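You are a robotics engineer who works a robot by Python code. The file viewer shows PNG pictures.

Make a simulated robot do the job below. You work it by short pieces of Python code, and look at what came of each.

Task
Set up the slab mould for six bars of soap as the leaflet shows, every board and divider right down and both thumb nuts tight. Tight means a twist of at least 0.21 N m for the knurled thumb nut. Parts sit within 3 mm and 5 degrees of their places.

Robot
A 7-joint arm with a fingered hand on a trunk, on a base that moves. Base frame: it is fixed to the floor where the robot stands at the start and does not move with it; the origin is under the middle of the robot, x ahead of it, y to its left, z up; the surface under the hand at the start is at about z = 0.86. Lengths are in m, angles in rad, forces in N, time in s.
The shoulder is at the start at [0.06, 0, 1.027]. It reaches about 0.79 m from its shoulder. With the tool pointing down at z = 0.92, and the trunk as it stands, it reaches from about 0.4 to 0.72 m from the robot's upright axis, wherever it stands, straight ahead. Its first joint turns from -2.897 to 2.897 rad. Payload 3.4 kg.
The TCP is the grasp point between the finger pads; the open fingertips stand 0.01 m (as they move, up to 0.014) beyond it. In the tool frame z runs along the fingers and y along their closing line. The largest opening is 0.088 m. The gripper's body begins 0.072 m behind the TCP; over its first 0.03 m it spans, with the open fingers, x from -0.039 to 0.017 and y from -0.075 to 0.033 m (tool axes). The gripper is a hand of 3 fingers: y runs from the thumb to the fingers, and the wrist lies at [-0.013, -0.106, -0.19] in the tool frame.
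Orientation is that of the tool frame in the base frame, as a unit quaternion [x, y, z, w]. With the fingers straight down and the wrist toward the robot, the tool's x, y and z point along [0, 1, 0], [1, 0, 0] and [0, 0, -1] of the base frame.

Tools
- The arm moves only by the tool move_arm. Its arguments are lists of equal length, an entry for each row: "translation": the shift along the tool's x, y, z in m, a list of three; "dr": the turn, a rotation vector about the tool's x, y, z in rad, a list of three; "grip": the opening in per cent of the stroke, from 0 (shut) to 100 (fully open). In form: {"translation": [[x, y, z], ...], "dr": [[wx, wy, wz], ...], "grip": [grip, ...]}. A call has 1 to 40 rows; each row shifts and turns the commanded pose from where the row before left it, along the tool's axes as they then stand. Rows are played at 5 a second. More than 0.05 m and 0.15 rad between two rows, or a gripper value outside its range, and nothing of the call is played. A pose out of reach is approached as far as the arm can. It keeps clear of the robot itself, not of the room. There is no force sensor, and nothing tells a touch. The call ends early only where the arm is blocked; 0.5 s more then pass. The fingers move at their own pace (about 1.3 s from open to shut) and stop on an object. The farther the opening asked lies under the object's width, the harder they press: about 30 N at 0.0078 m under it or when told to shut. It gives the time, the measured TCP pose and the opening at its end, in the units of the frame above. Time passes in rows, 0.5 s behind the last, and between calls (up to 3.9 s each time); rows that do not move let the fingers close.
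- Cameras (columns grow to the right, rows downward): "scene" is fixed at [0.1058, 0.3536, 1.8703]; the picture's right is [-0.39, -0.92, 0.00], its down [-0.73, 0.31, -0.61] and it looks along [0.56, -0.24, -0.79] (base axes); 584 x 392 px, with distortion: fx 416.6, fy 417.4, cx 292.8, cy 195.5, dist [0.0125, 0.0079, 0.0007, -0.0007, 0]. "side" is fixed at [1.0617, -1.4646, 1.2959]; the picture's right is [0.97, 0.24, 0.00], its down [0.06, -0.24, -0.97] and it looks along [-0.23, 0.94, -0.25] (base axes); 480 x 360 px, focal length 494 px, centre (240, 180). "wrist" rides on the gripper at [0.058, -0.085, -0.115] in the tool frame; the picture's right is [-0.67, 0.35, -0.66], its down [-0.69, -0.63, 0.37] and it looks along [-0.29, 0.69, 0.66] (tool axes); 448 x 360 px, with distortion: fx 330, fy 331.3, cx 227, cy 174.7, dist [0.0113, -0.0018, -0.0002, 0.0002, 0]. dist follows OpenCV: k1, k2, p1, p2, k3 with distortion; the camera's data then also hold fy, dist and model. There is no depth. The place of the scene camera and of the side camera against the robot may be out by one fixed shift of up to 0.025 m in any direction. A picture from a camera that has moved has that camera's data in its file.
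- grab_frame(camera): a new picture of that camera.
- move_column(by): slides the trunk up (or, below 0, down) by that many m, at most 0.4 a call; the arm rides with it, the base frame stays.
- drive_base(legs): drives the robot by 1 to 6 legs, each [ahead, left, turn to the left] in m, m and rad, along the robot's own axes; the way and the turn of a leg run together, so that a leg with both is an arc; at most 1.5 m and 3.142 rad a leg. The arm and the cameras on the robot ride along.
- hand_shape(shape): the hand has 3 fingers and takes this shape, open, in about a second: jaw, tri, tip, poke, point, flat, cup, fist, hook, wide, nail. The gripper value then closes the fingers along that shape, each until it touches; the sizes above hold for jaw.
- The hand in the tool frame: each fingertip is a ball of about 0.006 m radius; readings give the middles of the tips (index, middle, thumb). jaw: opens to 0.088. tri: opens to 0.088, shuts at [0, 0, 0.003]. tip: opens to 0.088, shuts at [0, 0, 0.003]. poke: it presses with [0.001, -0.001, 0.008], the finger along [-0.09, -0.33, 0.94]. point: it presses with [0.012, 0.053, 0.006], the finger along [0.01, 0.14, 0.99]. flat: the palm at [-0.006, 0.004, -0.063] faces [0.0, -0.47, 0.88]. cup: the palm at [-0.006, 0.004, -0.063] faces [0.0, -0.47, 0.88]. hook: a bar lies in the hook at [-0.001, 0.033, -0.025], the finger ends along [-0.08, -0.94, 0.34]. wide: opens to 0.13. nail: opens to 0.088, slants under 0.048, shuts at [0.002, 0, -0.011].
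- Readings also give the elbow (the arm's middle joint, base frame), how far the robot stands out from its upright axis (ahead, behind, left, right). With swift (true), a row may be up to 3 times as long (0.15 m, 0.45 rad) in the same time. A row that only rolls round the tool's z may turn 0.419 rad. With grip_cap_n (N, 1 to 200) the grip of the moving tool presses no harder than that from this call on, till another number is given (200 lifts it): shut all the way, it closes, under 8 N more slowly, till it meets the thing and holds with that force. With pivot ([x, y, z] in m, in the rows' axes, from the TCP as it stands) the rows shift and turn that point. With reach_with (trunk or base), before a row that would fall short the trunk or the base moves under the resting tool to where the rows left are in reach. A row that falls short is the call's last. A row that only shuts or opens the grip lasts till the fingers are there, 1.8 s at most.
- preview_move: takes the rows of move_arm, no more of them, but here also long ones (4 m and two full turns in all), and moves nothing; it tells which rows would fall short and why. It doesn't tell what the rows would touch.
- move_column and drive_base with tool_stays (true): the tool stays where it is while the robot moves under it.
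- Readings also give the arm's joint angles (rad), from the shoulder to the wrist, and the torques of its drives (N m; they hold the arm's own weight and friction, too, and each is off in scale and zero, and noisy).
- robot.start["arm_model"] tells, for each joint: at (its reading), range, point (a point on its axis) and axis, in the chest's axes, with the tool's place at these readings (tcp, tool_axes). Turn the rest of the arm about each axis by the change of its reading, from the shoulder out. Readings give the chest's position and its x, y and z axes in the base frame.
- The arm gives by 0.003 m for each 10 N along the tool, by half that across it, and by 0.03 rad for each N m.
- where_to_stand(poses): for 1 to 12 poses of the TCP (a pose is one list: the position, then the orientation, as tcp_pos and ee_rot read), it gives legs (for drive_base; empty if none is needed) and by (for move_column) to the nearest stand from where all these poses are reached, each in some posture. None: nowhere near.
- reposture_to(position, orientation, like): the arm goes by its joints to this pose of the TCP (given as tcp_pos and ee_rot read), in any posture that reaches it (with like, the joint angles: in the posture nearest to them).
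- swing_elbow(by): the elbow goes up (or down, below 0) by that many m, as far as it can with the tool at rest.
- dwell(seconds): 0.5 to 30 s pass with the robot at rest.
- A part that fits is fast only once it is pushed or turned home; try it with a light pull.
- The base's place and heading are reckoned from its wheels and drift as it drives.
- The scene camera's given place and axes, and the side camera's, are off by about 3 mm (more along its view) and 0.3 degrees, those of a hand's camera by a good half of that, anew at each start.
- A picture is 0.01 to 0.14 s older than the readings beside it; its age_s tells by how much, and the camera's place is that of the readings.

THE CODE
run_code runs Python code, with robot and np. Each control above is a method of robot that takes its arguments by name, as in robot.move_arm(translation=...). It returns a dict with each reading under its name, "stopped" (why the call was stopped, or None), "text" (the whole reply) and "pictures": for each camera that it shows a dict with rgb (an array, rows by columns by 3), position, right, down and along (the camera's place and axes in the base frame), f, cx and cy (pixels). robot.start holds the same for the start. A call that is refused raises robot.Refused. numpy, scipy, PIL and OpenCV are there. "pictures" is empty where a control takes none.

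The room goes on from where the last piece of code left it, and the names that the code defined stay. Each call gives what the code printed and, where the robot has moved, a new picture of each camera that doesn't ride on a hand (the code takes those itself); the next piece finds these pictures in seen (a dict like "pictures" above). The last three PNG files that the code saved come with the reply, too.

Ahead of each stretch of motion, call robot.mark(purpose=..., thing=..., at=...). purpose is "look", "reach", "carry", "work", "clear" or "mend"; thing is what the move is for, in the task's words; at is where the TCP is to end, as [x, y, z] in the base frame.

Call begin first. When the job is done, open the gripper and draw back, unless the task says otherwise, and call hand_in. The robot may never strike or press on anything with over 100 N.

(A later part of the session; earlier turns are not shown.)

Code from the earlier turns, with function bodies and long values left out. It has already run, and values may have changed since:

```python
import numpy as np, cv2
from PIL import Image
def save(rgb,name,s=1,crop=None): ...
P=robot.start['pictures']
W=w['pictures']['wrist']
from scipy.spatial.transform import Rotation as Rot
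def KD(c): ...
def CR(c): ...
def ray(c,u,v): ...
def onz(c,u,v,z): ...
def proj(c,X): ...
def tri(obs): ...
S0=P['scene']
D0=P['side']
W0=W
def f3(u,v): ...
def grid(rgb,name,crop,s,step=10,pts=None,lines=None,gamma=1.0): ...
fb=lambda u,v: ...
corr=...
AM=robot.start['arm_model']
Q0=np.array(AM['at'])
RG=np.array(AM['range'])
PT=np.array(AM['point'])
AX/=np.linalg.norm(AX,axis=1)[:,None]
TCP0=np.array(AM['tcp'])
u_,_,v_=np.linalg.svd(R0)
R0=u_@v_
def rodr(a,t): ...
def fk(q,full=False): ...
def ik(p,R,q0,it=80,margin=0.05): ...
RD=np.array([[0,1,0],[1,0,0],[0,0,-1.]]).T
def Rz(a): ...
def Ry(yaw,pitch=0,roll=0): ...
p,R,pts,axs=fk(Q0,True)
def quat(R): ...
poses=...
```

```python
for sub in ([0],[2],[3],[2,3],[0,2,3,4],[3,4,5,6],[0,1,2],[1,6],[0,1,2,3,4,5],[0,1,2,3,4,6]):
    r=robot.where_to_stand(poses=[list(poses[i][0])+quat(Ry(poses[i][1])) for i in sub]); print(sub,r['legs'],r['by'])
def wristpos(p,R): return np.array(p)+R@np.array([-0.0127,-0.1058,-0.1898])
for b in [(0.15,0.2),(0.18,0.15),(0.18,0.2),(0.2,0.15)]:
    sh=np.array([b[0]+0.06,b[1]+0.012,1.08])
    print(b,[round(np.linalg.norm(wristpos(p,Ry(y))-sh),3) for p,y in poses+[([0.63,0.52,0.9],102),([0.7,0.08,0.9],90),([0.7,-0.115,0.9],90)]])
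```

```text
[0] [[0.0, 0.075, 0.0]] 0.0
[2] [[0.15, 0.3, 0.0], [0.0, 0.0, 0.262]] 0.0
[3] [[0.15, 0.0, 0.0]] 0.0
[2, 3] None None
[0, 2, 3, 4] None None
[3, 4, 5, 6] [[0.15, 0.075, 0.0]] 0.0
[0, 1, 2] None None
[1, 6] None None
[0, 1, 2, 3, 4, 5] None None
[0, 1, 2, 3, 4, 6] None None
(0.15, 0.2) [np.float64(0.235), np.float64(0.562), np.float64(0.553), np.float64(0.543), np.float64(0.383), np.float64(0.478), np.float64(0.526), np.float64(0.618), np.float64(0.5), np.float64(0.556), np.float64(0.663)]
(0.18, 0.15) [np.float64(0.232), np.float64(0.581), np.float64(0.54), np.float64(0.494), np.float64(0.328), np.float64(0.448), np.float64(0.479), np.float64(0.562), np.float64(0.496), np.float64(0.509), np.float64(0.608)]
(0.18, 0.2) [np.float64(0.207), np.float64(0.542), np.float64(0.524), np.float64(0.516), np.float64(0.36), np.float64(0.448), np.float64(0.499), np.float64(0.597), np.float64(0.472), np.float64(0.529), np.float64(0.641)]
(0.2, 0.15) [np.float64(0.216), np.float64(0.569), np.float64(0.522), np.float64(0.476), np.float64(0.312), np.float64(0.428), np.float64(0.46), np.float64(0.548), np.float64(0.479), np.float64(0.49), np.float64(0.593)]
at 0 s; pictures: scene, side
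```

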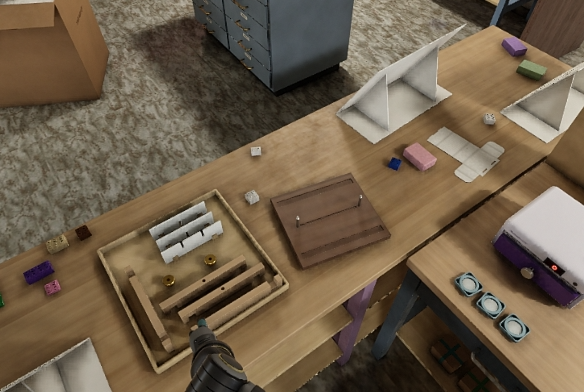

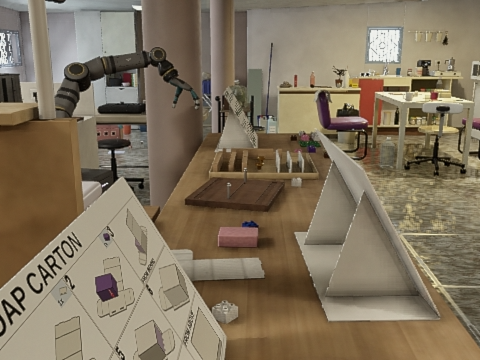

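```python
edge=lambda x,y:(0.418-x)*0.98+(0.338-y)*0.2
for y in (0.05,0.15,0.25,0.35):
  for x in (0.84,0.87,0.90,0.93):
    r=robot.where_to_stand(poses=[[x,y,0.9]+quat(Ry(12))]); L=r['legs']
    print(x,y,L,r['by'],None if not L else round(edge(L[0][0],L[0][1]),3))
```

```text
0.84 0.05 [[0.15, 0.0, 0.0]] 0.0 0.33
0.87 0.05 None None None
0.9 0.05 None None None
0.93 0.05 None None None
0.84 0.15 [[0.15, 0.075, 0.0]] 0.0 0.315
0.87 0.15 None None None
0.9 0.15 None None None
0.93 0.15 None None None
0.84 0.25 [[0.15, 0.15, 0.0]] 0.0 0.3
0.87 0.25 None None None
0.9 0.25 None None None
0.93 0.25 None None None
0.84 0.35 [[0.15, 0.225, 0.0]] 0.0 0.285
0.87 0.35 None None None
0.9 0.35 None None None
0.93 0.35 [[1.2, 0.75, 0.0], [0.0, 0.0, -1.571]] 0.0 -0.849
at 0 s; pictures: scene, side
```

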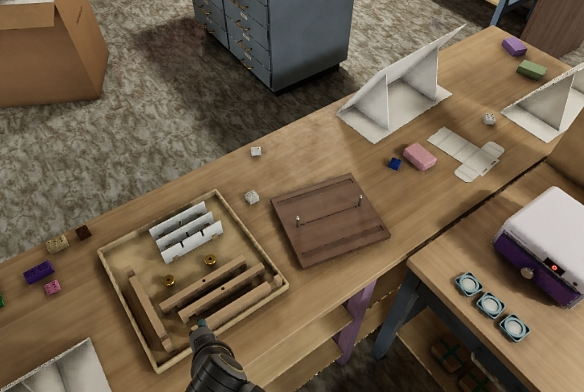

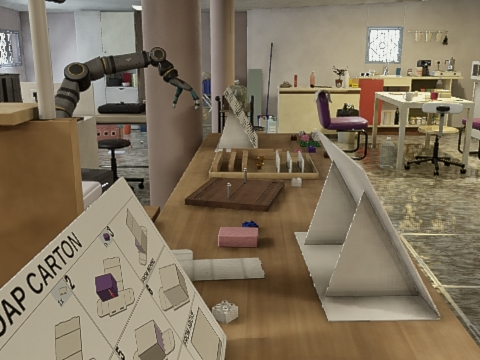

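```python
st=robot.start
Rt=Rot.from_quat(st['ee_rot']).as_matrix(); pt=np.array(st['tcp_pos'])
CAMP=Rt.T@(W0['position']-pt); CAMR=CR(W0)@Rt
print(CAMP,CAMR)
def camat(p,R):
    c=dict(W0); c.pop('rgb'); c['position']=np.array(p)+R@CAMP; M=CAMR@R.T; c['right'],c['down'],c['along']=M; return c
hm=np.zeros((360,448),np.uint8)
cv2.fillPoly(hm,[np.array([(225,165),(265,133),(330,110),(448,130),(448,360),(138,360),(140,340),(180,298),(238,262),(245,225),(270,210),(242,195)])],1)
n_=np.array([0.978,0.206,0]);t_=np.array([-0.206,0.978,0])
L0=np.array([0.6225,0.6656,0.86])
def leaf(a,b): return L0+np.outer(a,t_)*0.416+np.outer(b,-n_*0.15+np.array([0,0,0.26]))
aa,bb=np.meshgrid(np.linspace(0,1,9),np.linspace(0,1,7));LP=leaf(aa.ravel(),bb.ravel())
LN=n_*0.866+np.array([0,0,0.5])
BASE=np.array([0.168,0.19,0.2])
def tochest(p,R,b=BASE,zc=1.0262):
    Rb=Rz(np.degrees(b[2]));return Rb.T@(np.array(p)-np.array([b[0],b[1],zc])),Rb.T@R
rng=np.random.default_rng(0);res=[]
for i in range(60000):
    p=np.array([rng.uniform(0.6,0.85),rng.uniform(0.45,0.8),rng.uniform(1.0,1.25)])
    y,pi,ro=rng.uniform(90,160),rng.uniform(-25,25),rng.uniform(-25,25)
    R=Ry(y,pi,ro)
    if np.linalg.norm(wristpos(p,R)-[0.227,0.202,1.08])>0.555: continue
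    c=camat(p,R);d=LP-c['position']
    if (d@c['along']).min()<0.05: continue
    uv=proj(c,LP);ins=(uv[:,0]>2)&(uv[:,0]<445)&(uv[:,1]>2)&(uv[:,1]<357)
    vis=ins.copy();vis[ins]=hm[uv[ins,1].astype(int),uv[ins,0].astype(int)]==0
    r=np.linalg.norm(d,axis=1);cs=-(d@LN)/r
    res.append((vis.mean()**2*np.mean(cs/r),vis.mean(),np.mean(cs),np.mean(r),p,y,pi,ro))
res.sort(key=lambda r:-r[0])
for r in res[:25]:
    q,e=ik(*tochest(r[4],Ry(*r[5:]),zc=1.08),Q0)
    print(np.round(r[:4],2),r[4],np.round(r[5:]),round(e,4),q)
```

```text
[ 0.0588 -0.0846 -0.1128] [[-0.6709  0.3481 -0.6548]
 [-0.685  -0.6291  0.3675]
 [-0.284   0.6951  0.6606]]
[0.71 0.95 0.28 0.44] [0.615  0.6252 1.1054] [130.  -8. -23.] 0.0001 [ 2.3654 -0.8821  2.2559  0.8595  1.4975  1.5702 -2.0605]
[0.7  1.   0.27 0.46] [0.6027 0.6087 1.1288] [115. -14.  -7.] 0.0 [ 2.4155 -0.8487  2.2883  0.8333  1.4963  1.6253 -1.6721]
[0.69 0.98 0.29 0.48] [0.6035 0.5857 1.1467] [ 93. -14.  22.] 0.0 [ 2.5106 -0.8719  2.2876  0.787   1.5733  1.6903 -1.0581]
[0.68 1.   0.27 0.46] [0.6147 0.6006 1.1138] [120. -20. -12.] 0.0 [ 2.4743 -0.9089  2.2819  0.852   1.646   1.6976 -1.8714]
[0.67 0.87 0.28 0.4 ] [0.6207 0.6558 1.0752] [123. -20. -21.] 0.0 [ 2.4504 -1.0145  2.3402  0.7795  1.6947  1.5393 -2.0225]
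[0.67 0.92 0.29 0.44] [0.6351 0.6149 1.0983] [128.  -7. -23.] 0.0 [ 2.4219 -0.9172  2.2606  0.8139  1.5108  1.5652 -2.0539]
[0.66 0.98 0.27 0.47] [0.6114 0.5968 1.1396] [102. -17.   4.] 0.0 [ 2.4559 -0.8131  2.3248  0.8727  1.4936  1.5842 -1.4083]
[0.64 0.9  0.29 0.44] [0.6362 0.6196 1.1108] [119. -17. -20.] 0.0001 [ 2.4375 -0.9148  2.2558  0.848   1.6397  1.5608 -1.9522]
[0.63 0.98 0.28 0.49] [0.6067 0.5808 1.1657] [ 91. -18.  18.] 0.0 [ 2.4489 -0.7702  2.2615  0.9322  1.5596  1.6217 -1.1448]
[0.63 0.83 0.27 0.38] [0.6171 0.6561 1.0567] [128.   2. -21.] 0.0 [ 2.2809 -0.9942  2.1971  0.7902  1.4304  1.4315 -1.934 ]
[0.61 1.   0.25 0.48] [0.6173 0.5844 1.1293] [114. -19.  -9.] 0.0001 [ 2.4489 -0.7951  2.3089  0.9698  1.5362  1.6268 -1.7992]
[0.61 1.   0.27 0.5 ] [0.6057 0.5844 1.1965] [116.  -4. -17.] 0.0 [ 2.3716 -0.6972  2.2548  0.7862  1.2826  1.5934 -1.654 ]
[0.61 0.98 0.26 0.49] [0.6258 0.5738 1.1165] [126. -22. -19.] 0.0 [ 0.2398  1.0626  1.2575  0.8679  0.0162  1.3362 -1.6812]
[0.61 0.92 0.23 0.41] [0.6101 0.6324 1.0735] [114. -17.  -9.] 0.0 [ 2.3472 -0.9409  2.2321  0.953   1.65    1.5445 -1.8332]
[0.61 0.94 0.29 0.49] [0.6488 0.5802 1.1325] [122.  -7. -24.] 0.0 [ 2.4518 -0.8062  2.2803  0.874   1.4229  1.5539 -2.0062]
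[0.6  0.87 0.3  0.45] [0.6248 0.6168 1.1451] [ 94. -19.  10.] 0.0001 [ 2.4837 -0.8735  2.3123  0.7882  1.5882  1.5198 -1.2187]
[0.6  0.84 0.25 0.38] [0.6085 0.6674 1.0757] [115. -17. -16.] 0.0 [ 2.2959 -0.9546  2.2319  0.9221  1.6693  1.4347 -1.8881]
[0.6  0.89 0.29 0.45] [0.638  0.6109 1.1149] [120. -10. -21.] 0.0 [ 2.3959 -0.8728  2.2297  0.8667  1.5249  1.5292 -1.9552]
[0.59 0.98 0.28 0.51] [0.6038 0.5726 1.1866] [132.   0. -23.] 0.0 [ 2.3775 -0.7102  2.2305  0.8023  1.3034  1.6904 -1.9506]
[0.59 1.   0.27 0.52] [0.6161 0.5543 1.1586] [108. -20.   4.] 0.0 [ 2.545  -0.8265  2.268   0.836   1.5986  1.7704 -1.4893]
[0.59 1.   0.25 0.5 ] [0.6038 0.5774 1.1696] [118. -14. -14.] 0.0 [ 2.3852 -0.7255  2.2247  0.9368  1.4756  1.6662 -1.8084]
[0.59 0.92 0.27 0.46] [0.6197 0.6017 1.1303] [126.   6. -23.] 0.0 [ 2.2676 -0.744   2.2499  0.9237  1.1865  1.4488 -1.9244]
[0.59 0.98 0.27 0.5 ] [0.6258 0.5539 1.1316] [123.  -4. -14.] 0.0 [ 2.4469 -0.7962  2.2486  0.8623  1.3516  1.6928 -1.8971]
[0.59 0.97 0.24 0.46] [0.6073 0.6031 1.1258] [125. -12. -25.] 0.0 [ 2.3231 -0.722   2.2898  1.085   1.4529  1.5277 -2.1332]
[0.58 0.89 0.24 0.41] [0.6134 0.6313 1.062 ] [124.  -4. -18.] 0.0 [ 2.2744 -0.9111  2.2175  0.9586  1.4546  1.4638 -1.9825]
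at 0 s; pictures: none, as the robot has not moved
```

```python
def avg(cam,n=8):
    fr=[robot.grab_frame(camera=cam)['pictures'][cam] for _ in range(n)]
    c=dict(fr[-1]);c['f32']=np.mean([f['rgb'].astype(np.float32) for f in fr],0);c['rgb']=np.clip(c['f32']+.5,0,255).astype(np.uint8);return c
D0=avg('side',12);S0=avg('scene',12);W0a=avg('wrist',6)
Image.fromarray(D0['rgb'][80:155,212:272]).resize((60*16,75*16),Image.NEAREST).save('a.png')
save(D0['rgb'],'b.png',5,(0,170,240,360))
save(S0['rgb'],'c.png',8,(0,310,130,392))
for y in (0.5,0.6,0.7,0.8,0.9,1.0,1.1,1.2,1.3):
    x=0.83-0.2*(y-0.4)
    r=robot.where_to_stand(poses=[[x,y,0.9]+quat(Ry(12))]); L=r['legs']
    print(x,y,L,r['by'],None if not L else round(edge(L[0][0],L[0][1]),3))
```

```text
0.8099999999999999 0.5 [[0.15, 0.3, 0.0], [0.0, 0.0, 0.262]] 0.0 0.27
0.7899999999999999 0.6 [[0.15, 0.3, 0.0], [0.0, 0.0, 0.262]] 0.0 0.27
0.77 0.7 [[1.2, 0.75, 0.0], [0.0, 0.0, -1.571]] 0.0 -0.849
0.75 0.8 None None None
0.73 0.9 [[1.125, 1.125, 0.0], [0.0, 0.0, -1.571]] 0.0 -0.85
0.71 1.0 [[1.125, 1.125, 0.0], [0.0, 0.0, -1.571]] 0.0 -0.85
0.69 1.1 [[1.125, 1.125, 0.0], [0.0, 0.0, -1.571]] 0.0 -0.85
0.6699999999999999 1.2 None None None
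0.6499999999999999 1.3 None None None
at 0 s; pictures: scene, side, a.png, b.png, c.png
```

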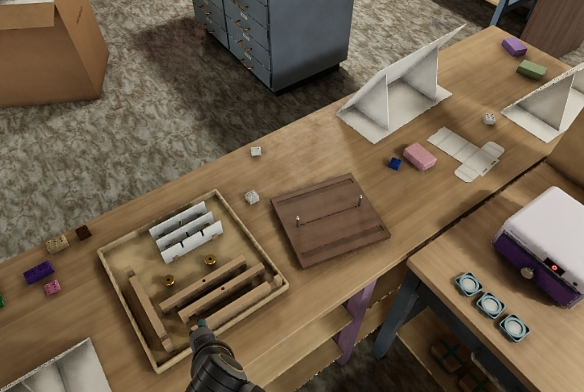

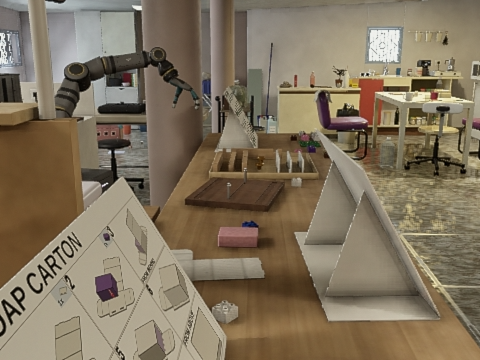

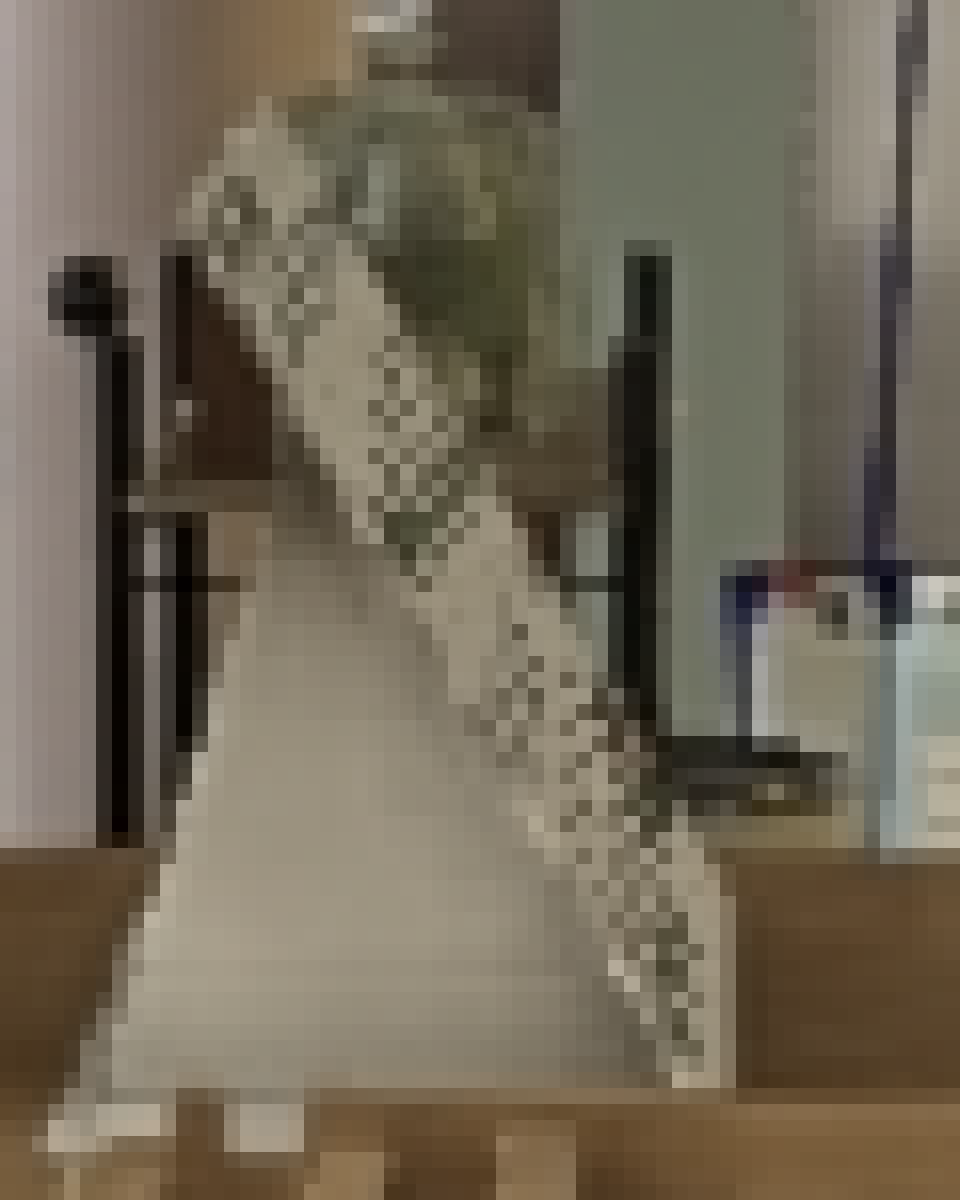

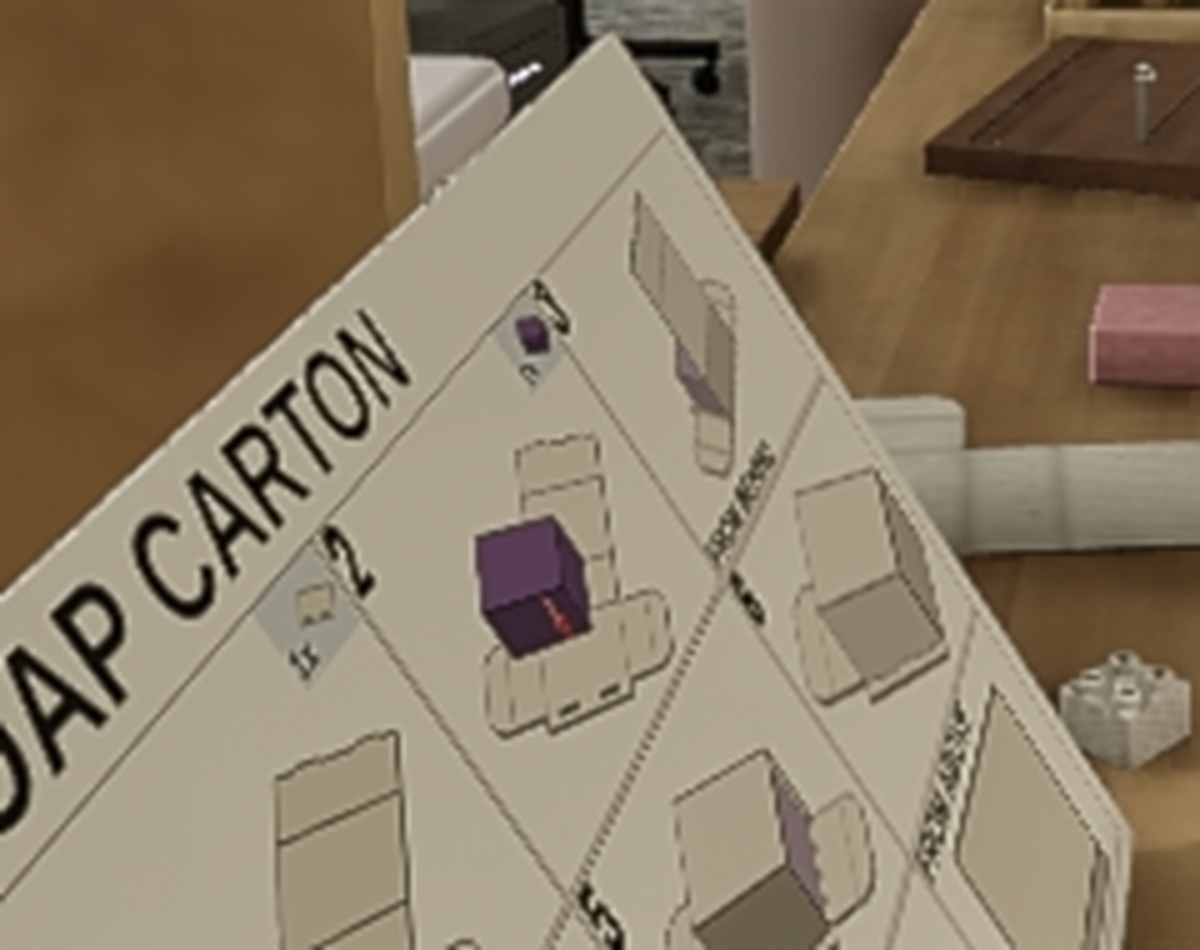

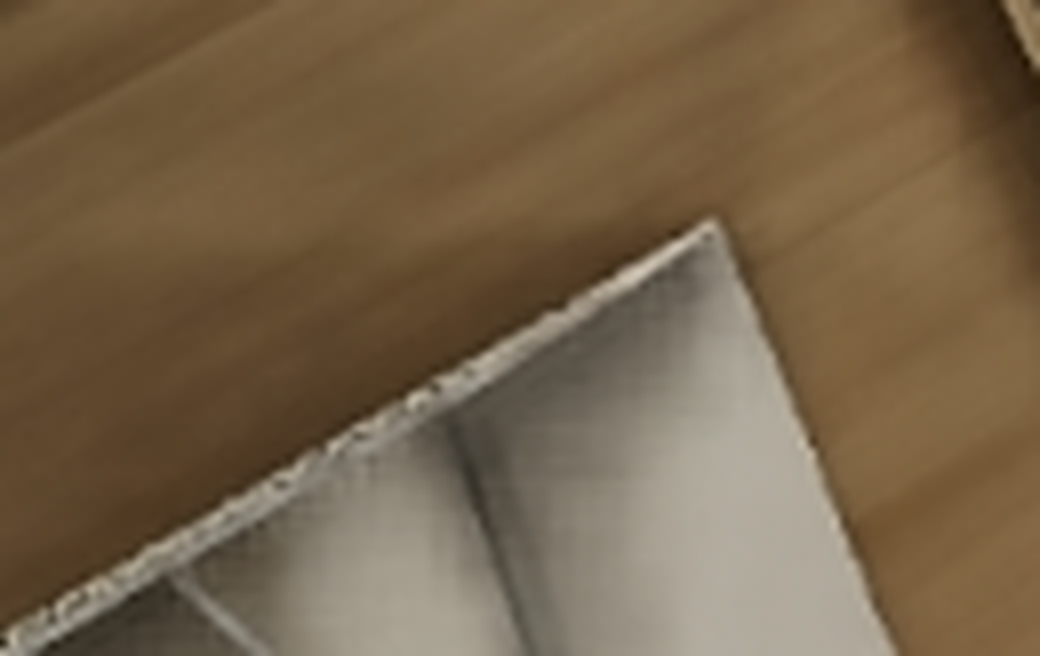

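```python
print(D0['rgb'][111:116,234:241].reshape(5,-1))
grid(S0['rgb'],'a.png',(325,10,480,150),9)
grid(D0['rgb'],'b.png',(285,120,450,330),6)
for n,p in dict(cab1=(275,95),cab2=(340,68),cab3=(207,32),box1=(100,98),box2=(0,107),box3=(108,55),cab4=(520,58)).items(): print(n,onz(S0,*p,0))
```

```text
[[145 135 117  98  89  71 141 134 115  99  94  75 136 132 112  84  80  60  92  86  66]
 [155 145 128 120 112  94  69  65  46  73  72  52  76  75  54  89  86  65 142 136 116]
 [129 120 103 148 141 123  68  64  46  80  79  59  84  83  62 134 130 109 108 100  80]
 [103  93  76 106  98  80  98  93  75  62  59  40 118 115  94  99  93  73 150 142 121]
 [109  99  82 115 106  89 118 110  92  88  82  63 142 136 116 132 125 104 153 144 123]]
cab1 [ 2.3078 -0.4574  0.    ]
cab2 [ 2.407  -1.0185 -0.    ]
cab3 [ 3.2667 -0.2442  0.    ]
box1 [2.7522 0.6668 0.    ]
box2 [2.9142 1.2921 0.    ]
box3 [3.251  0.5411 0.    ]
cab4 [ 1.9746 -2.329   0.    ]
at 0 s; pictures: a.png, b.png
```

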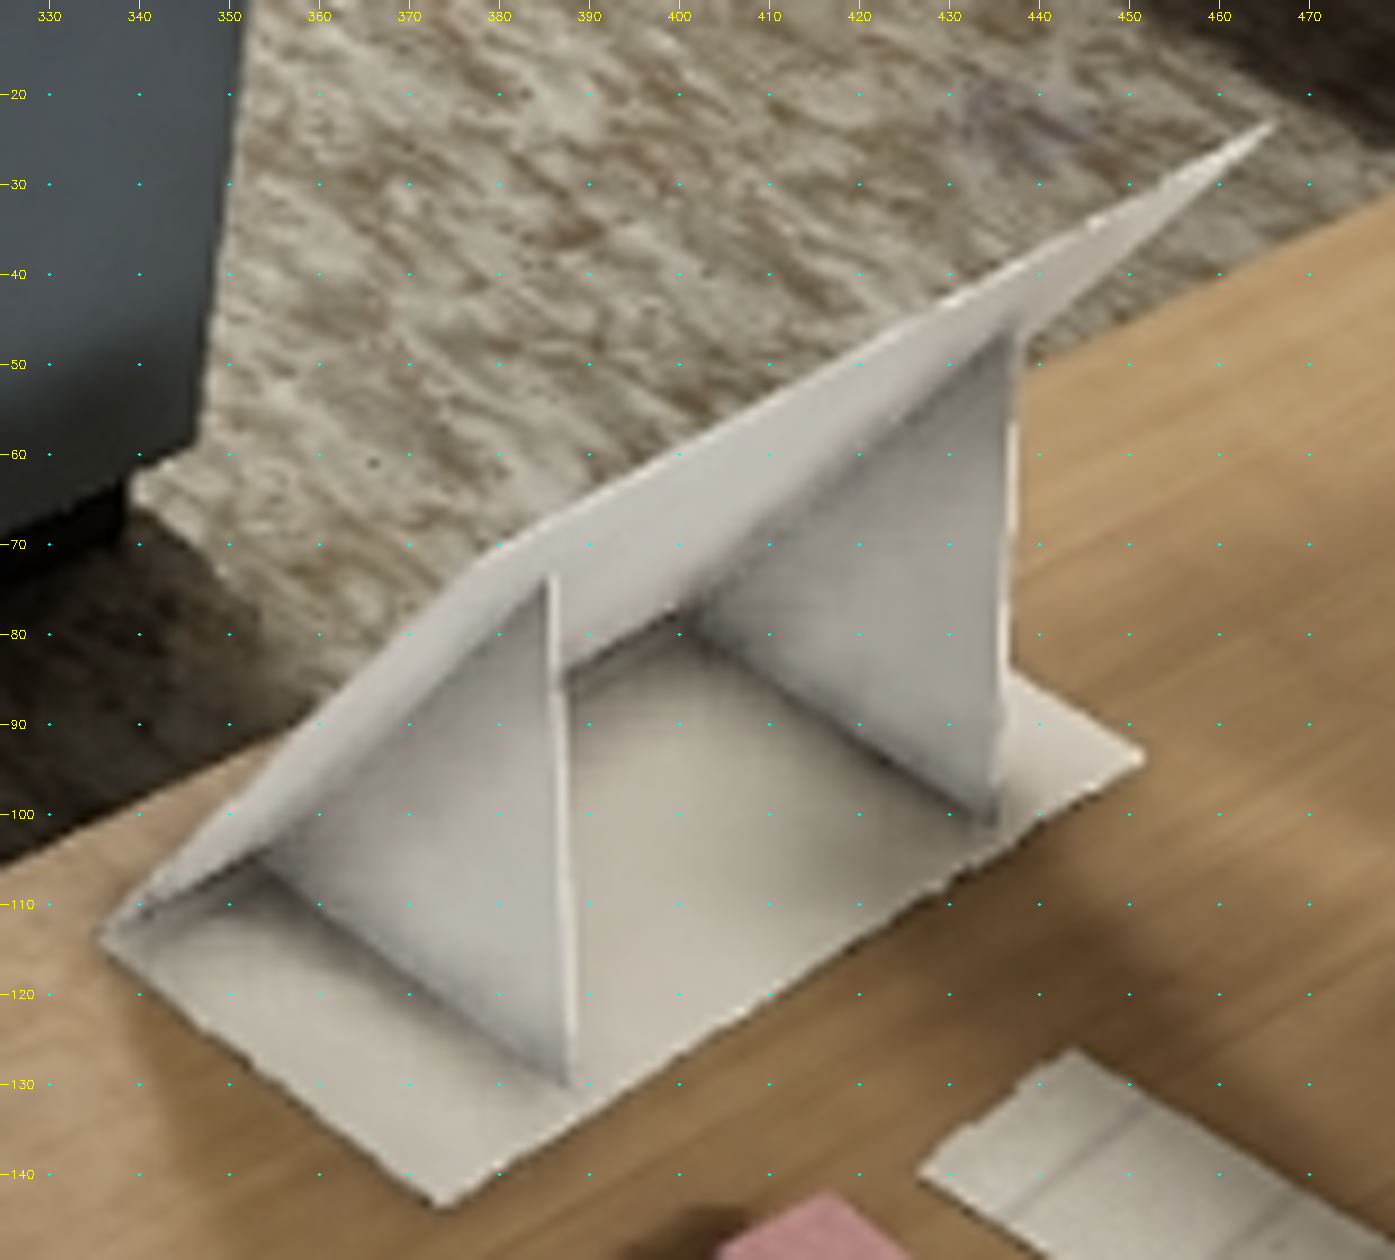

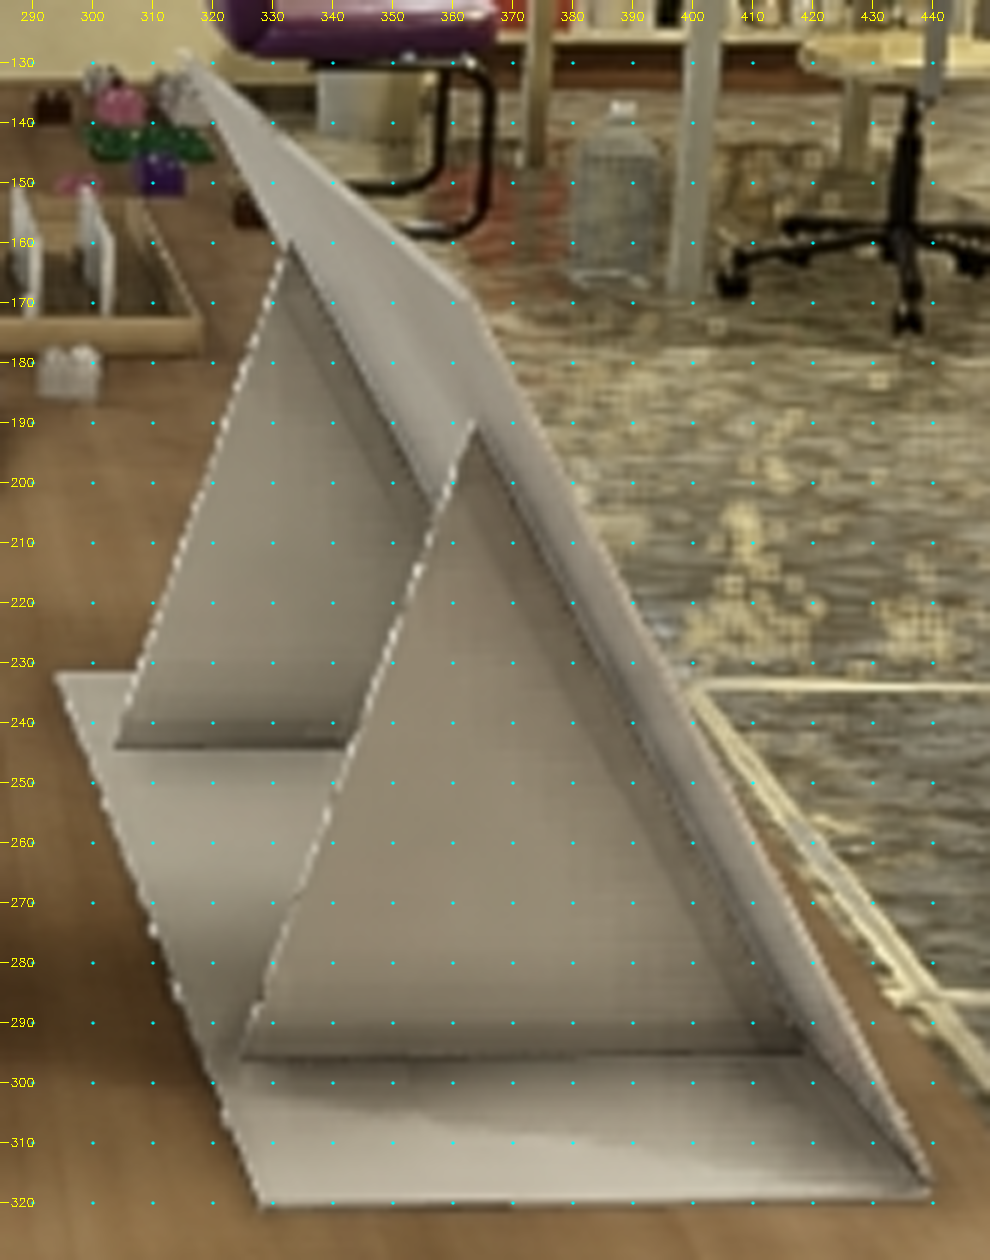

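```python
A=tri([(S0,377,72.5),(D0,316,129.5)]);B=tri([(S0,466,23),(D0,363,169.5)]);print(A,B,tri([(S0,373.5,143.5),(D0,293.5,231.5)]),tri([(S0,451.5,93.5),(D0,328,320)]))
RT_L=A[0];RT_R=B[0];RB_L=onz(S0,335.3,113.8,0.866);RB_R=onz(D0,440,318,0.866);print(RB_L,RB_R)
RN=np.cross(RB_R-RT_L,RB_L-RT_R);RN/=np.linalg.norm(RN);RN*=np.sign(RN[2]);print(RN,np.linalg.norm(RT_L-RB_L),np.linalg.norm(RT_L-RT_R))
RC=(RT_L+RT_R+RB_L+RB_R)/4
a_,b_=aa.ravel()[:,None],bb.ravel()[:,None]
RP=(1-a_)*(1-b_)*RB_L+a_*(1-b_)*RB_R+(1-a_)*b_*RT_L+a_*b_*RT_R
from scipy.optimize import minimize
def world(q,b,zc):
    p,R=fk(q);Rb=Rz(np.degrees(b[2]));return Rb@p+[b[0],b[1],zc],Rb@R
def viewcost(q,b,zc,PP,NN,tgt=(140,140)):
    p,R=world(q,b,zc);c=camat(p,R);d=PP-c['position'];r=np.linalg.norm(d,axis=1);cs=-(d@NN)/r
    Y=d.mean(0)@CR(c).T;Y/=np.linalg.norm(Y);t=np.array([(tgt[0]-227)/330,(tgt[1]-175)/331,1]);t/=np.linalg.norm(t)
    return -np.mean(cs/r**0.7)+3*np.sum((Y-t)**2),cs.mean(),r.mean()
for b in ([0.2,0.03,0.2],[0.185,0.11,0.2]):
    out=[]
    for k in range(12):
        q0=rng.uniform(RG[:,0],RG[:,1])*0.7
        s=minimize(lambda q:viewcost(q,b,1.11,RP,RN)[0],q0,bounds=[(l+.05,h-.05) for l,h in RG],method='L-BFGS-B');out.append((s.fun,s.x))
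    out.sort(key=lambda t:t[0])
    for f,q in out[:4]: print(b,np.round(viewcost(q,b,1.11,RP,RN),3),q,camat(*world(q,b,1.11))['position'])
```

```text
(array([ 0.9624, -0.286 ,  1.1202]), [np.float64(0.0022580722511428854), np.float64(0.0022580722511429206)]) (array([ 1.0734, -0.6902,  1.1225]), [np.float64(0.0042180570419740725), np.float64(0.004218057041974148)]) (array([ 0.9183, -0.2953,  0.8626]), [np.float64(0.0034892922158142057), np.float64(0.003489292215814265)]) (array([ 1.0326, -0.6998,  0.8607]), [np.float64(0.004589328611572709), np.float64(0.004589328611572588)])
[ 1.1047 -0.2424  0.866 ] [ 1.2109 -0.6633  0.866 ]
[0.8417 0.2228 0.4919] 0.2945996743280204 0.4191034786316888
[0.2, 0.03, 0.2] [-0.254  0.164  0.585] [ 0.3504  1.1947  1.2008  0.2408 -2.0568  1.3871  2.0871] [ 0.9016 -0.0167  1.2921]
[0.2, 0.03, 0.2] [-0.254  0.164  0.585] [ 0.3074  1.1411  0.6711  0.2407 -1.5455  1.3325  2.1002] [ 0.9016 -0.0167  1.2921]
[0.2, 0.03, 0.2] [-0.254  0.164  0.585] [ 0.2819  1.1266  0.4526  0.2407 -1.3364  1.3097  2.0971] [ 0.9016 -0.0167  1.2921]
[0.2, 0.03, 0.2] [-0.254  0.164  0.585] [ 0.1896  1.1175 -0.2349  0.2406 -0.6763  1.2503  2.0578] [ 0.9016 -0.0166  1.2921]
[0.185, 0.11, 0.2] [-0.219  0.157  0.665] [ 0.3533  1.2284  1.6717  0.2408 -2.5612  1.4482  2.0496] [0.8806 0.065  1.3097]
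[0.185, 0.11, 0.2] [-0.219  0.157  0.665] [ 0.1474  1.103  -0.5039  0.2406 -0.4625  1.2578  2.0381] [0.8806 0.065  1.3097]
[0.185, 0.11, 0.2] [-0.219  0.157  0.665] [ 0.109   1.1311 -0.8612  0.2406 -0.1094  1.2472  2.0002] [0.8806 0.065  1.3097]
[0.185, 0.11, 0.2] [-0.219  0.157  0.665] [ 0.1574  1.0985 -0.424   0.2406  2.6013 -1.2618 -1.0961] [0.8805 0.065  1.3097]
at 0 s; pictures: none, as the robot has not moved
```

```python
LOG=[]
class St: pass
G=St()
def upd(r,reset=False):
    G.r=r;G.p=np.array(r['tcp_pos']);G.R=Rot.from_quat(r['ee_rot']).as_matrix();G.q=np.array(r['joint angles']);G.gap=r['finger_gap']
    if reset: G.pc=G.p.copy();G.Rc=G.R.copy()
    LOG.append({k:v for k,v in r.items() if k not in('pictures','text')})
    return r
def ypr(R):
    M=R@RD.T  # = Rz(yaw)*RD*Rxy*RD^T
    e=Rot.from_matrix(M).as_euler('ZYX',degrees=True);return e
def show(r=None):
    r=r or G.r
    print('t',r['time'],'stop',r['stopped'],'tcp',G.p,'err mm',(G.p-G.pc)*1000,'ZYX',ypr(G.R),'roterr deg',np.degrees(Rot.from_matrix(G.R@G.Rc.T).as_rotvec()),'gap',G.gap)
    print('  q',G.q,'tau',r['joint torques'],'chest',r['chest position'],'elbow',r['elbow'])
upd(robot.start,True);G.grip=100
def leg_to(x,y,h):
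    bx,by,bh=G.r['robot x, y, heading'];th=h-bh
    d=Rz(-np.degrees(bh))[:2,:2]@np.array([x-bx,y-by])
    V=np.eye(2) if abs(th)<1e-6 else np.array([[np.sin(th),-(1-np.cos(th))],[1-np.cos(th),np.sin(th)]])/th
    return [*np.linalg.solve(V,d).tolist(),float(th)]
L=leg_to(0.192,0.08,0.22);print(L)
robot.mark(purpose='reach',thing='slab mould and its parts',at=G.p.tolist())
r=upd(robot.drive_base(legs=[L],tool_stays=True),True);print(r['text'])
if not r['stopped']:
    robot.mark(purpose='look',thing='leaflet',at=(G.p+[0,0,0.085]).tolist())
    r=upd(robot.move_column(by=min(0.088,r['trunk travel left (down, up)'][1])),True);print(r['text'])
W1=avg('wrist',4);save(W1['rgb'],'a.png',3)
```

```text
[0.20168292070761135, 0.05706851280194154, 0.217]
time: 1.6
tcp_pos: [0.3921, 0.3978, 1.0876]
ee_rot: [0.704, 0.71, 0.002, 0.002]
finger_gap: 0.0878
shape: jaw
fingertips: [[0.0056, 0.0486, 0.0019], [-0.0096, 0.0492, 0.0025], [0.0007, -0.0502, 0.0011]]
joint angles: [1.159, -0.731, 1.621, 1.384, 0.346, 1.148, 0.672]
joint torques: [-0.22, 7.8, -5.01, -4.48, -0.13, -0.26, 0.1]
elbow: [0.0491, 0.1876, 1.2201]
trunk travel left (down, up): [-0.5, 0.09]
robot x, y, heading: [0.033, 0.0123, 0.043]
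stands out: [0.436, 0.261, 0.451, 0.253]
chest position: [0.0357, 0.0129, 1.0265]
chest axes: [[0.9991, 0.0421, 0.0009], [-0.0421, 0.9991, -0.0013], [-0.0009, 0.0012, 1.0]]
cut short: leg 1
time: 3.1
tcp_pos: [0.3909, 0.397, 1.1751]
ee_rot: [0.704, 0.71, 0.001, 0.002]
finger_gap: 0.0878
shape: jaw
fingertips: [[0.0056, 0.0486, 0.0019], [-0.0096, 0.0492, 0.0025], [0.0007, -0.0502, 0.0011]]
joint angles: [1.159, -0.733, 1.62, 1.382, 0.349, 1.152, 0.67]
joint torques: [0.01, 7.49, -5.11, -4.68, -0.09, -0.28, 0.05]
elbow: [0.0529, 0.186, 1.3071]
trunk travel left (down, up): [-0.588, 0.002]
robot x, y, heading: [0.0329, 0.0122, 0.043]
stands out: [0.435, 0.261, 0.452, 0.253]
chest position: [0.0343, 0.0131, 1.1124]
chest axes: [[0.9991, 0.042, 0.0007], [-0.042, 0.9991, -0.0013], [-0.0008, 0.0013, 1.0]]
at 3 s; pictures: scene, side, a.png
```

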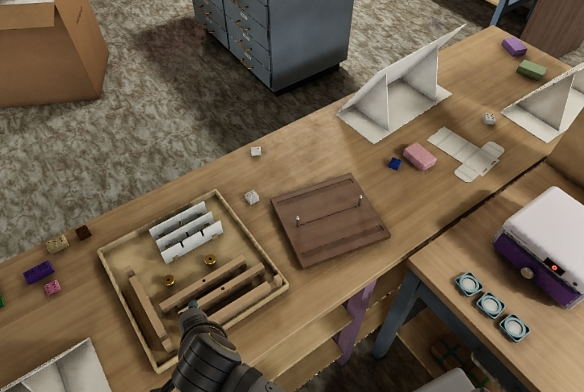

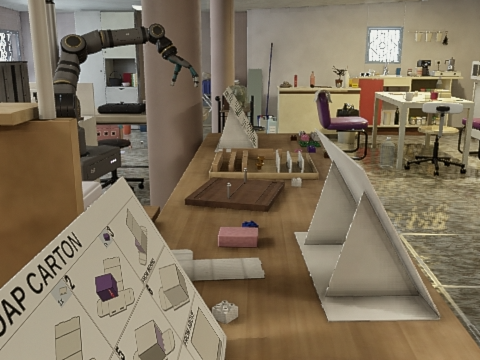

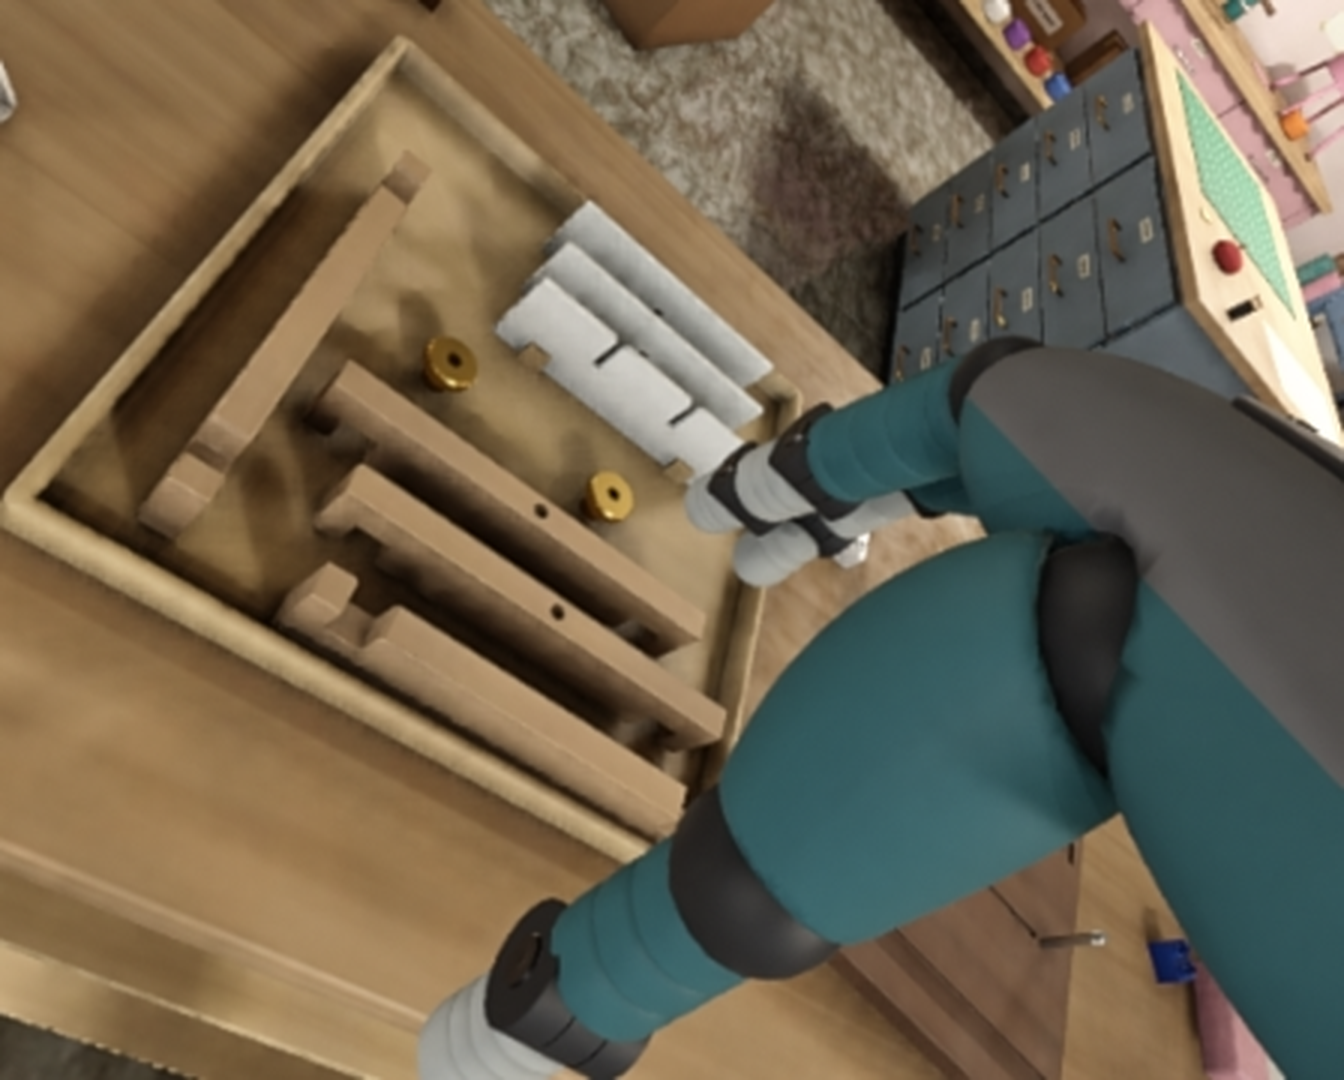

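```python
S1=avg('scene',6);D1=avg('side',4)
grid(S1['rgb'],'a.png',(330,270,520,392),7,gamma=0.5)
grid(D1['rgb'],'b.png',(40,20,220,220),6,gamma=0.7)
for z in (0.1,0.2,0.3,0.4): print(z,onz(S1,445,370,z),onz(S1,432,385,z))
print(edge(*onz(S0,341,365,0)[:2]))
```

```text
0.1 [ 0.3068 -0.4039  0.1   ] [ 0.2802 -0.3224  0.1   ]
0.2 [ 0.2955 -0.3611  0.2   ] [ 0.2703 -0.2843  0.2   ]
0.3 [ 0.2841 -0.3183  0.3   ] [ 0.2605 -0.2461  0.3   ]
0.4 [ 0.2728 -0.2755  0.4   ] [ 0.2506 -0.2079  0.4   ]
-0.01400814320642113
at 3 s; pictures: a.png, b.png
```

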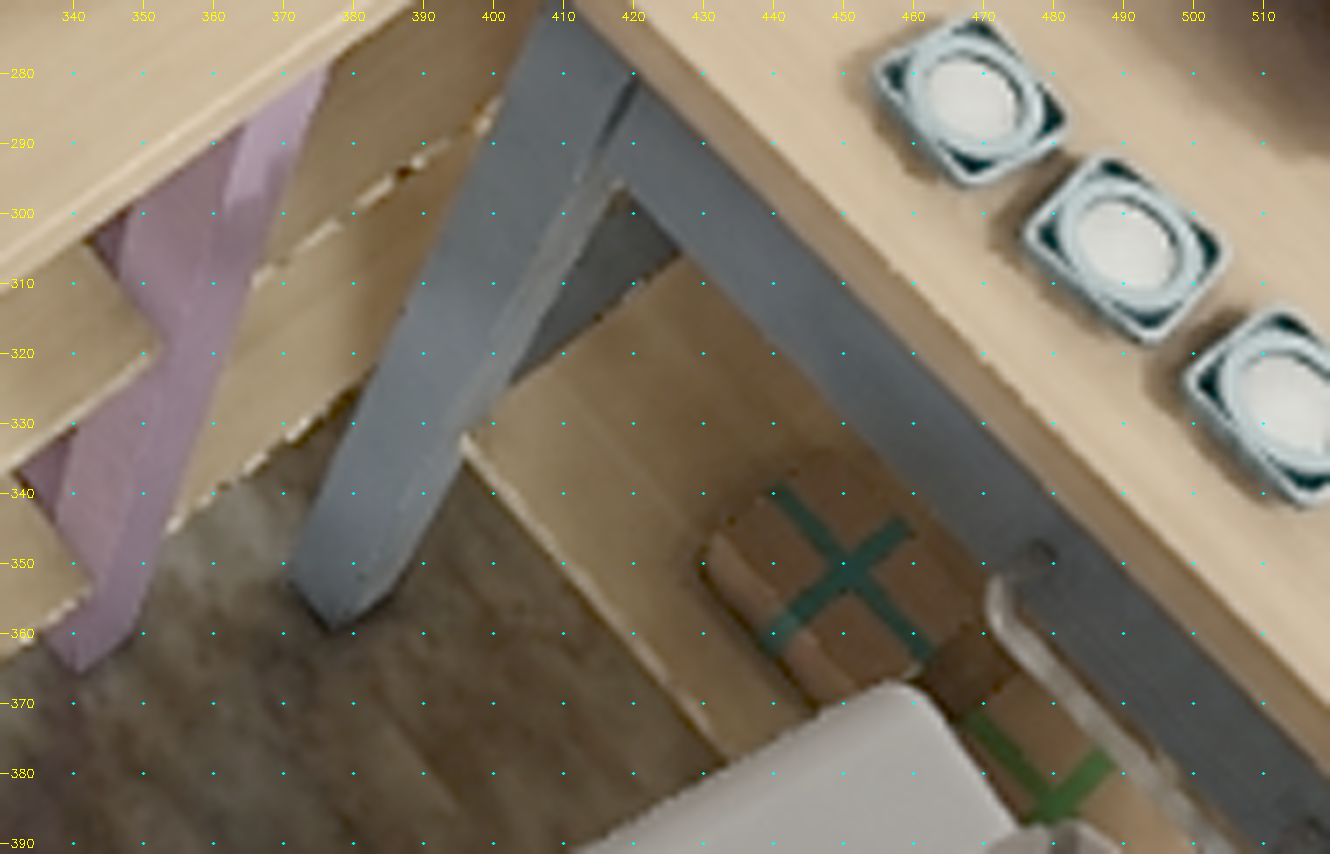

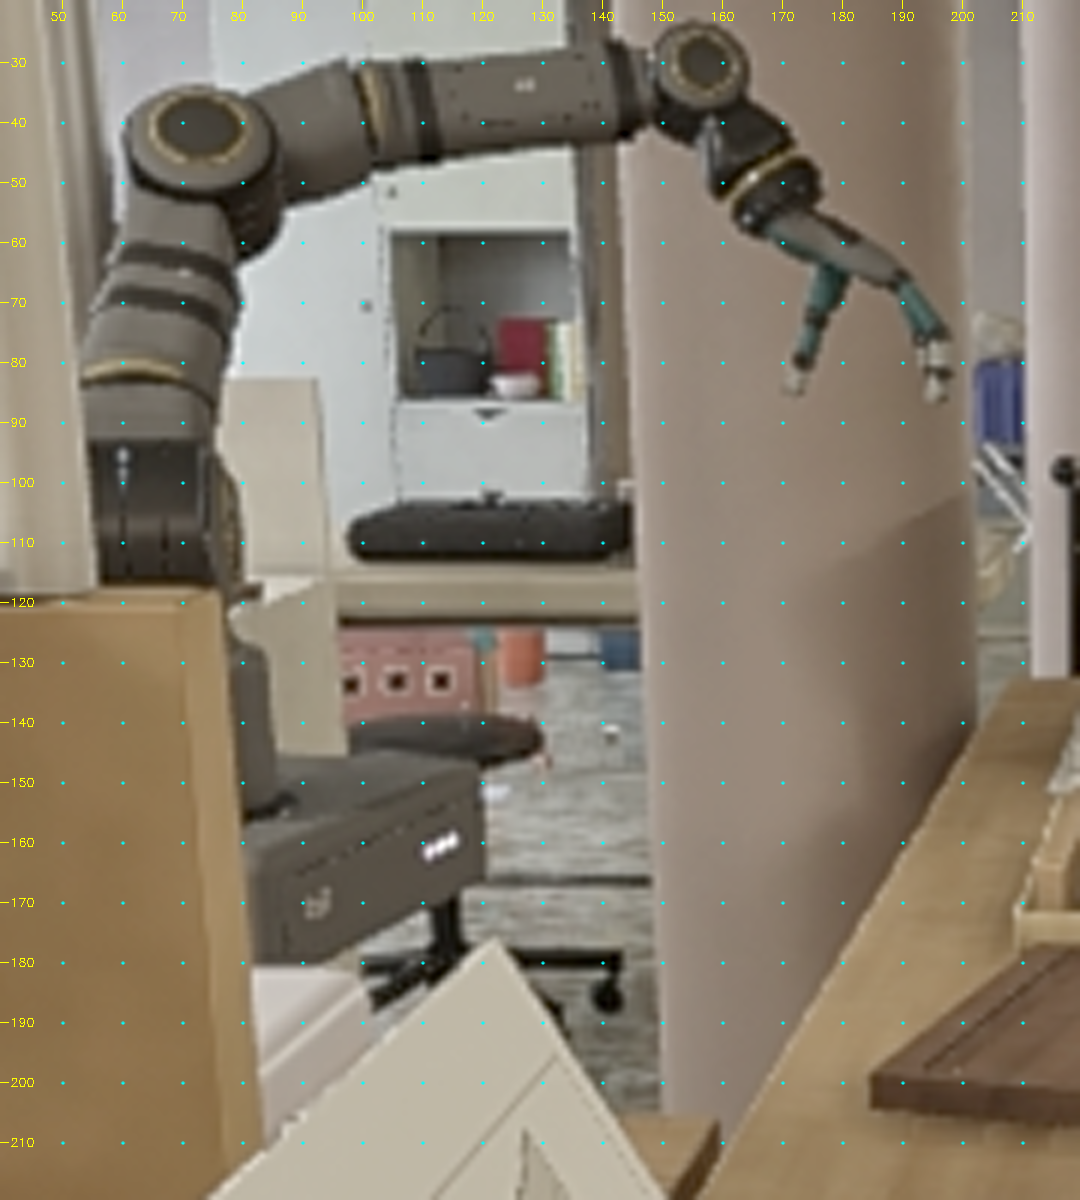

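```python
W1['pose']=(G.p.copy(),G.R.copy())
L=leg_to(0.192,0.08,0.22);print(L)
robot.mark(purpose='reach',thing='slab mould and its parts',at=[0.475,0.52,1.175])
r=upd(robot.drive_base(legs=[L]),True);print(r['text'])
def wpic(n=4):
    c=avg('wrist',n);c['pose']=(G.p.copy(),G.R.copy());c['q']=G.q.copy();c['t']=G.r['time'];PICS.append(c);return c
PICS=[]
W2=wpic();save(W2['rgb'],'a.png',3)
```

```text
[0.16683410522510642, 0.04641379561611971, 0.177]
time: 6.0
tcp_pos: [0.4803, 0.5227, 1.1759]
ee_rot: [0.639, 0.769, 0.0, 0.002]
finger_gap: 0.0878
shape: jaw
fingertips: [[0.0056, 0.0486, 0.0019], [-0.0096, 0.0492, 0.0025], [0.0007, -0.0502, 0.0011]]
joint angles: [1.208, -0.555, 1.85, 1.384, 0.065, 1.119, 0.838]
joint torques: [-0.01, 7.17, -3.83, -5.44, -0.16, -0.3, 0.09]
elbow: [0.2041, 0.2314, 1.3305]
trunk travel left (down, up): [-0.588, 0.002]
robot x, y, heading: [0.197, 0.0801, 0.218]
stands out: [0.436, 0.269, 0.452, 0.274]
chest position: [0.1952, 0.0822, 1.1137]
chest axes: [[0.9765, 0.2157, 0.0004], [-0.2157, 0.9765, -0.0014], [-0.0007, 0.0013, 1.0]]
at 6 s; pictures: scene, side, a.png
```

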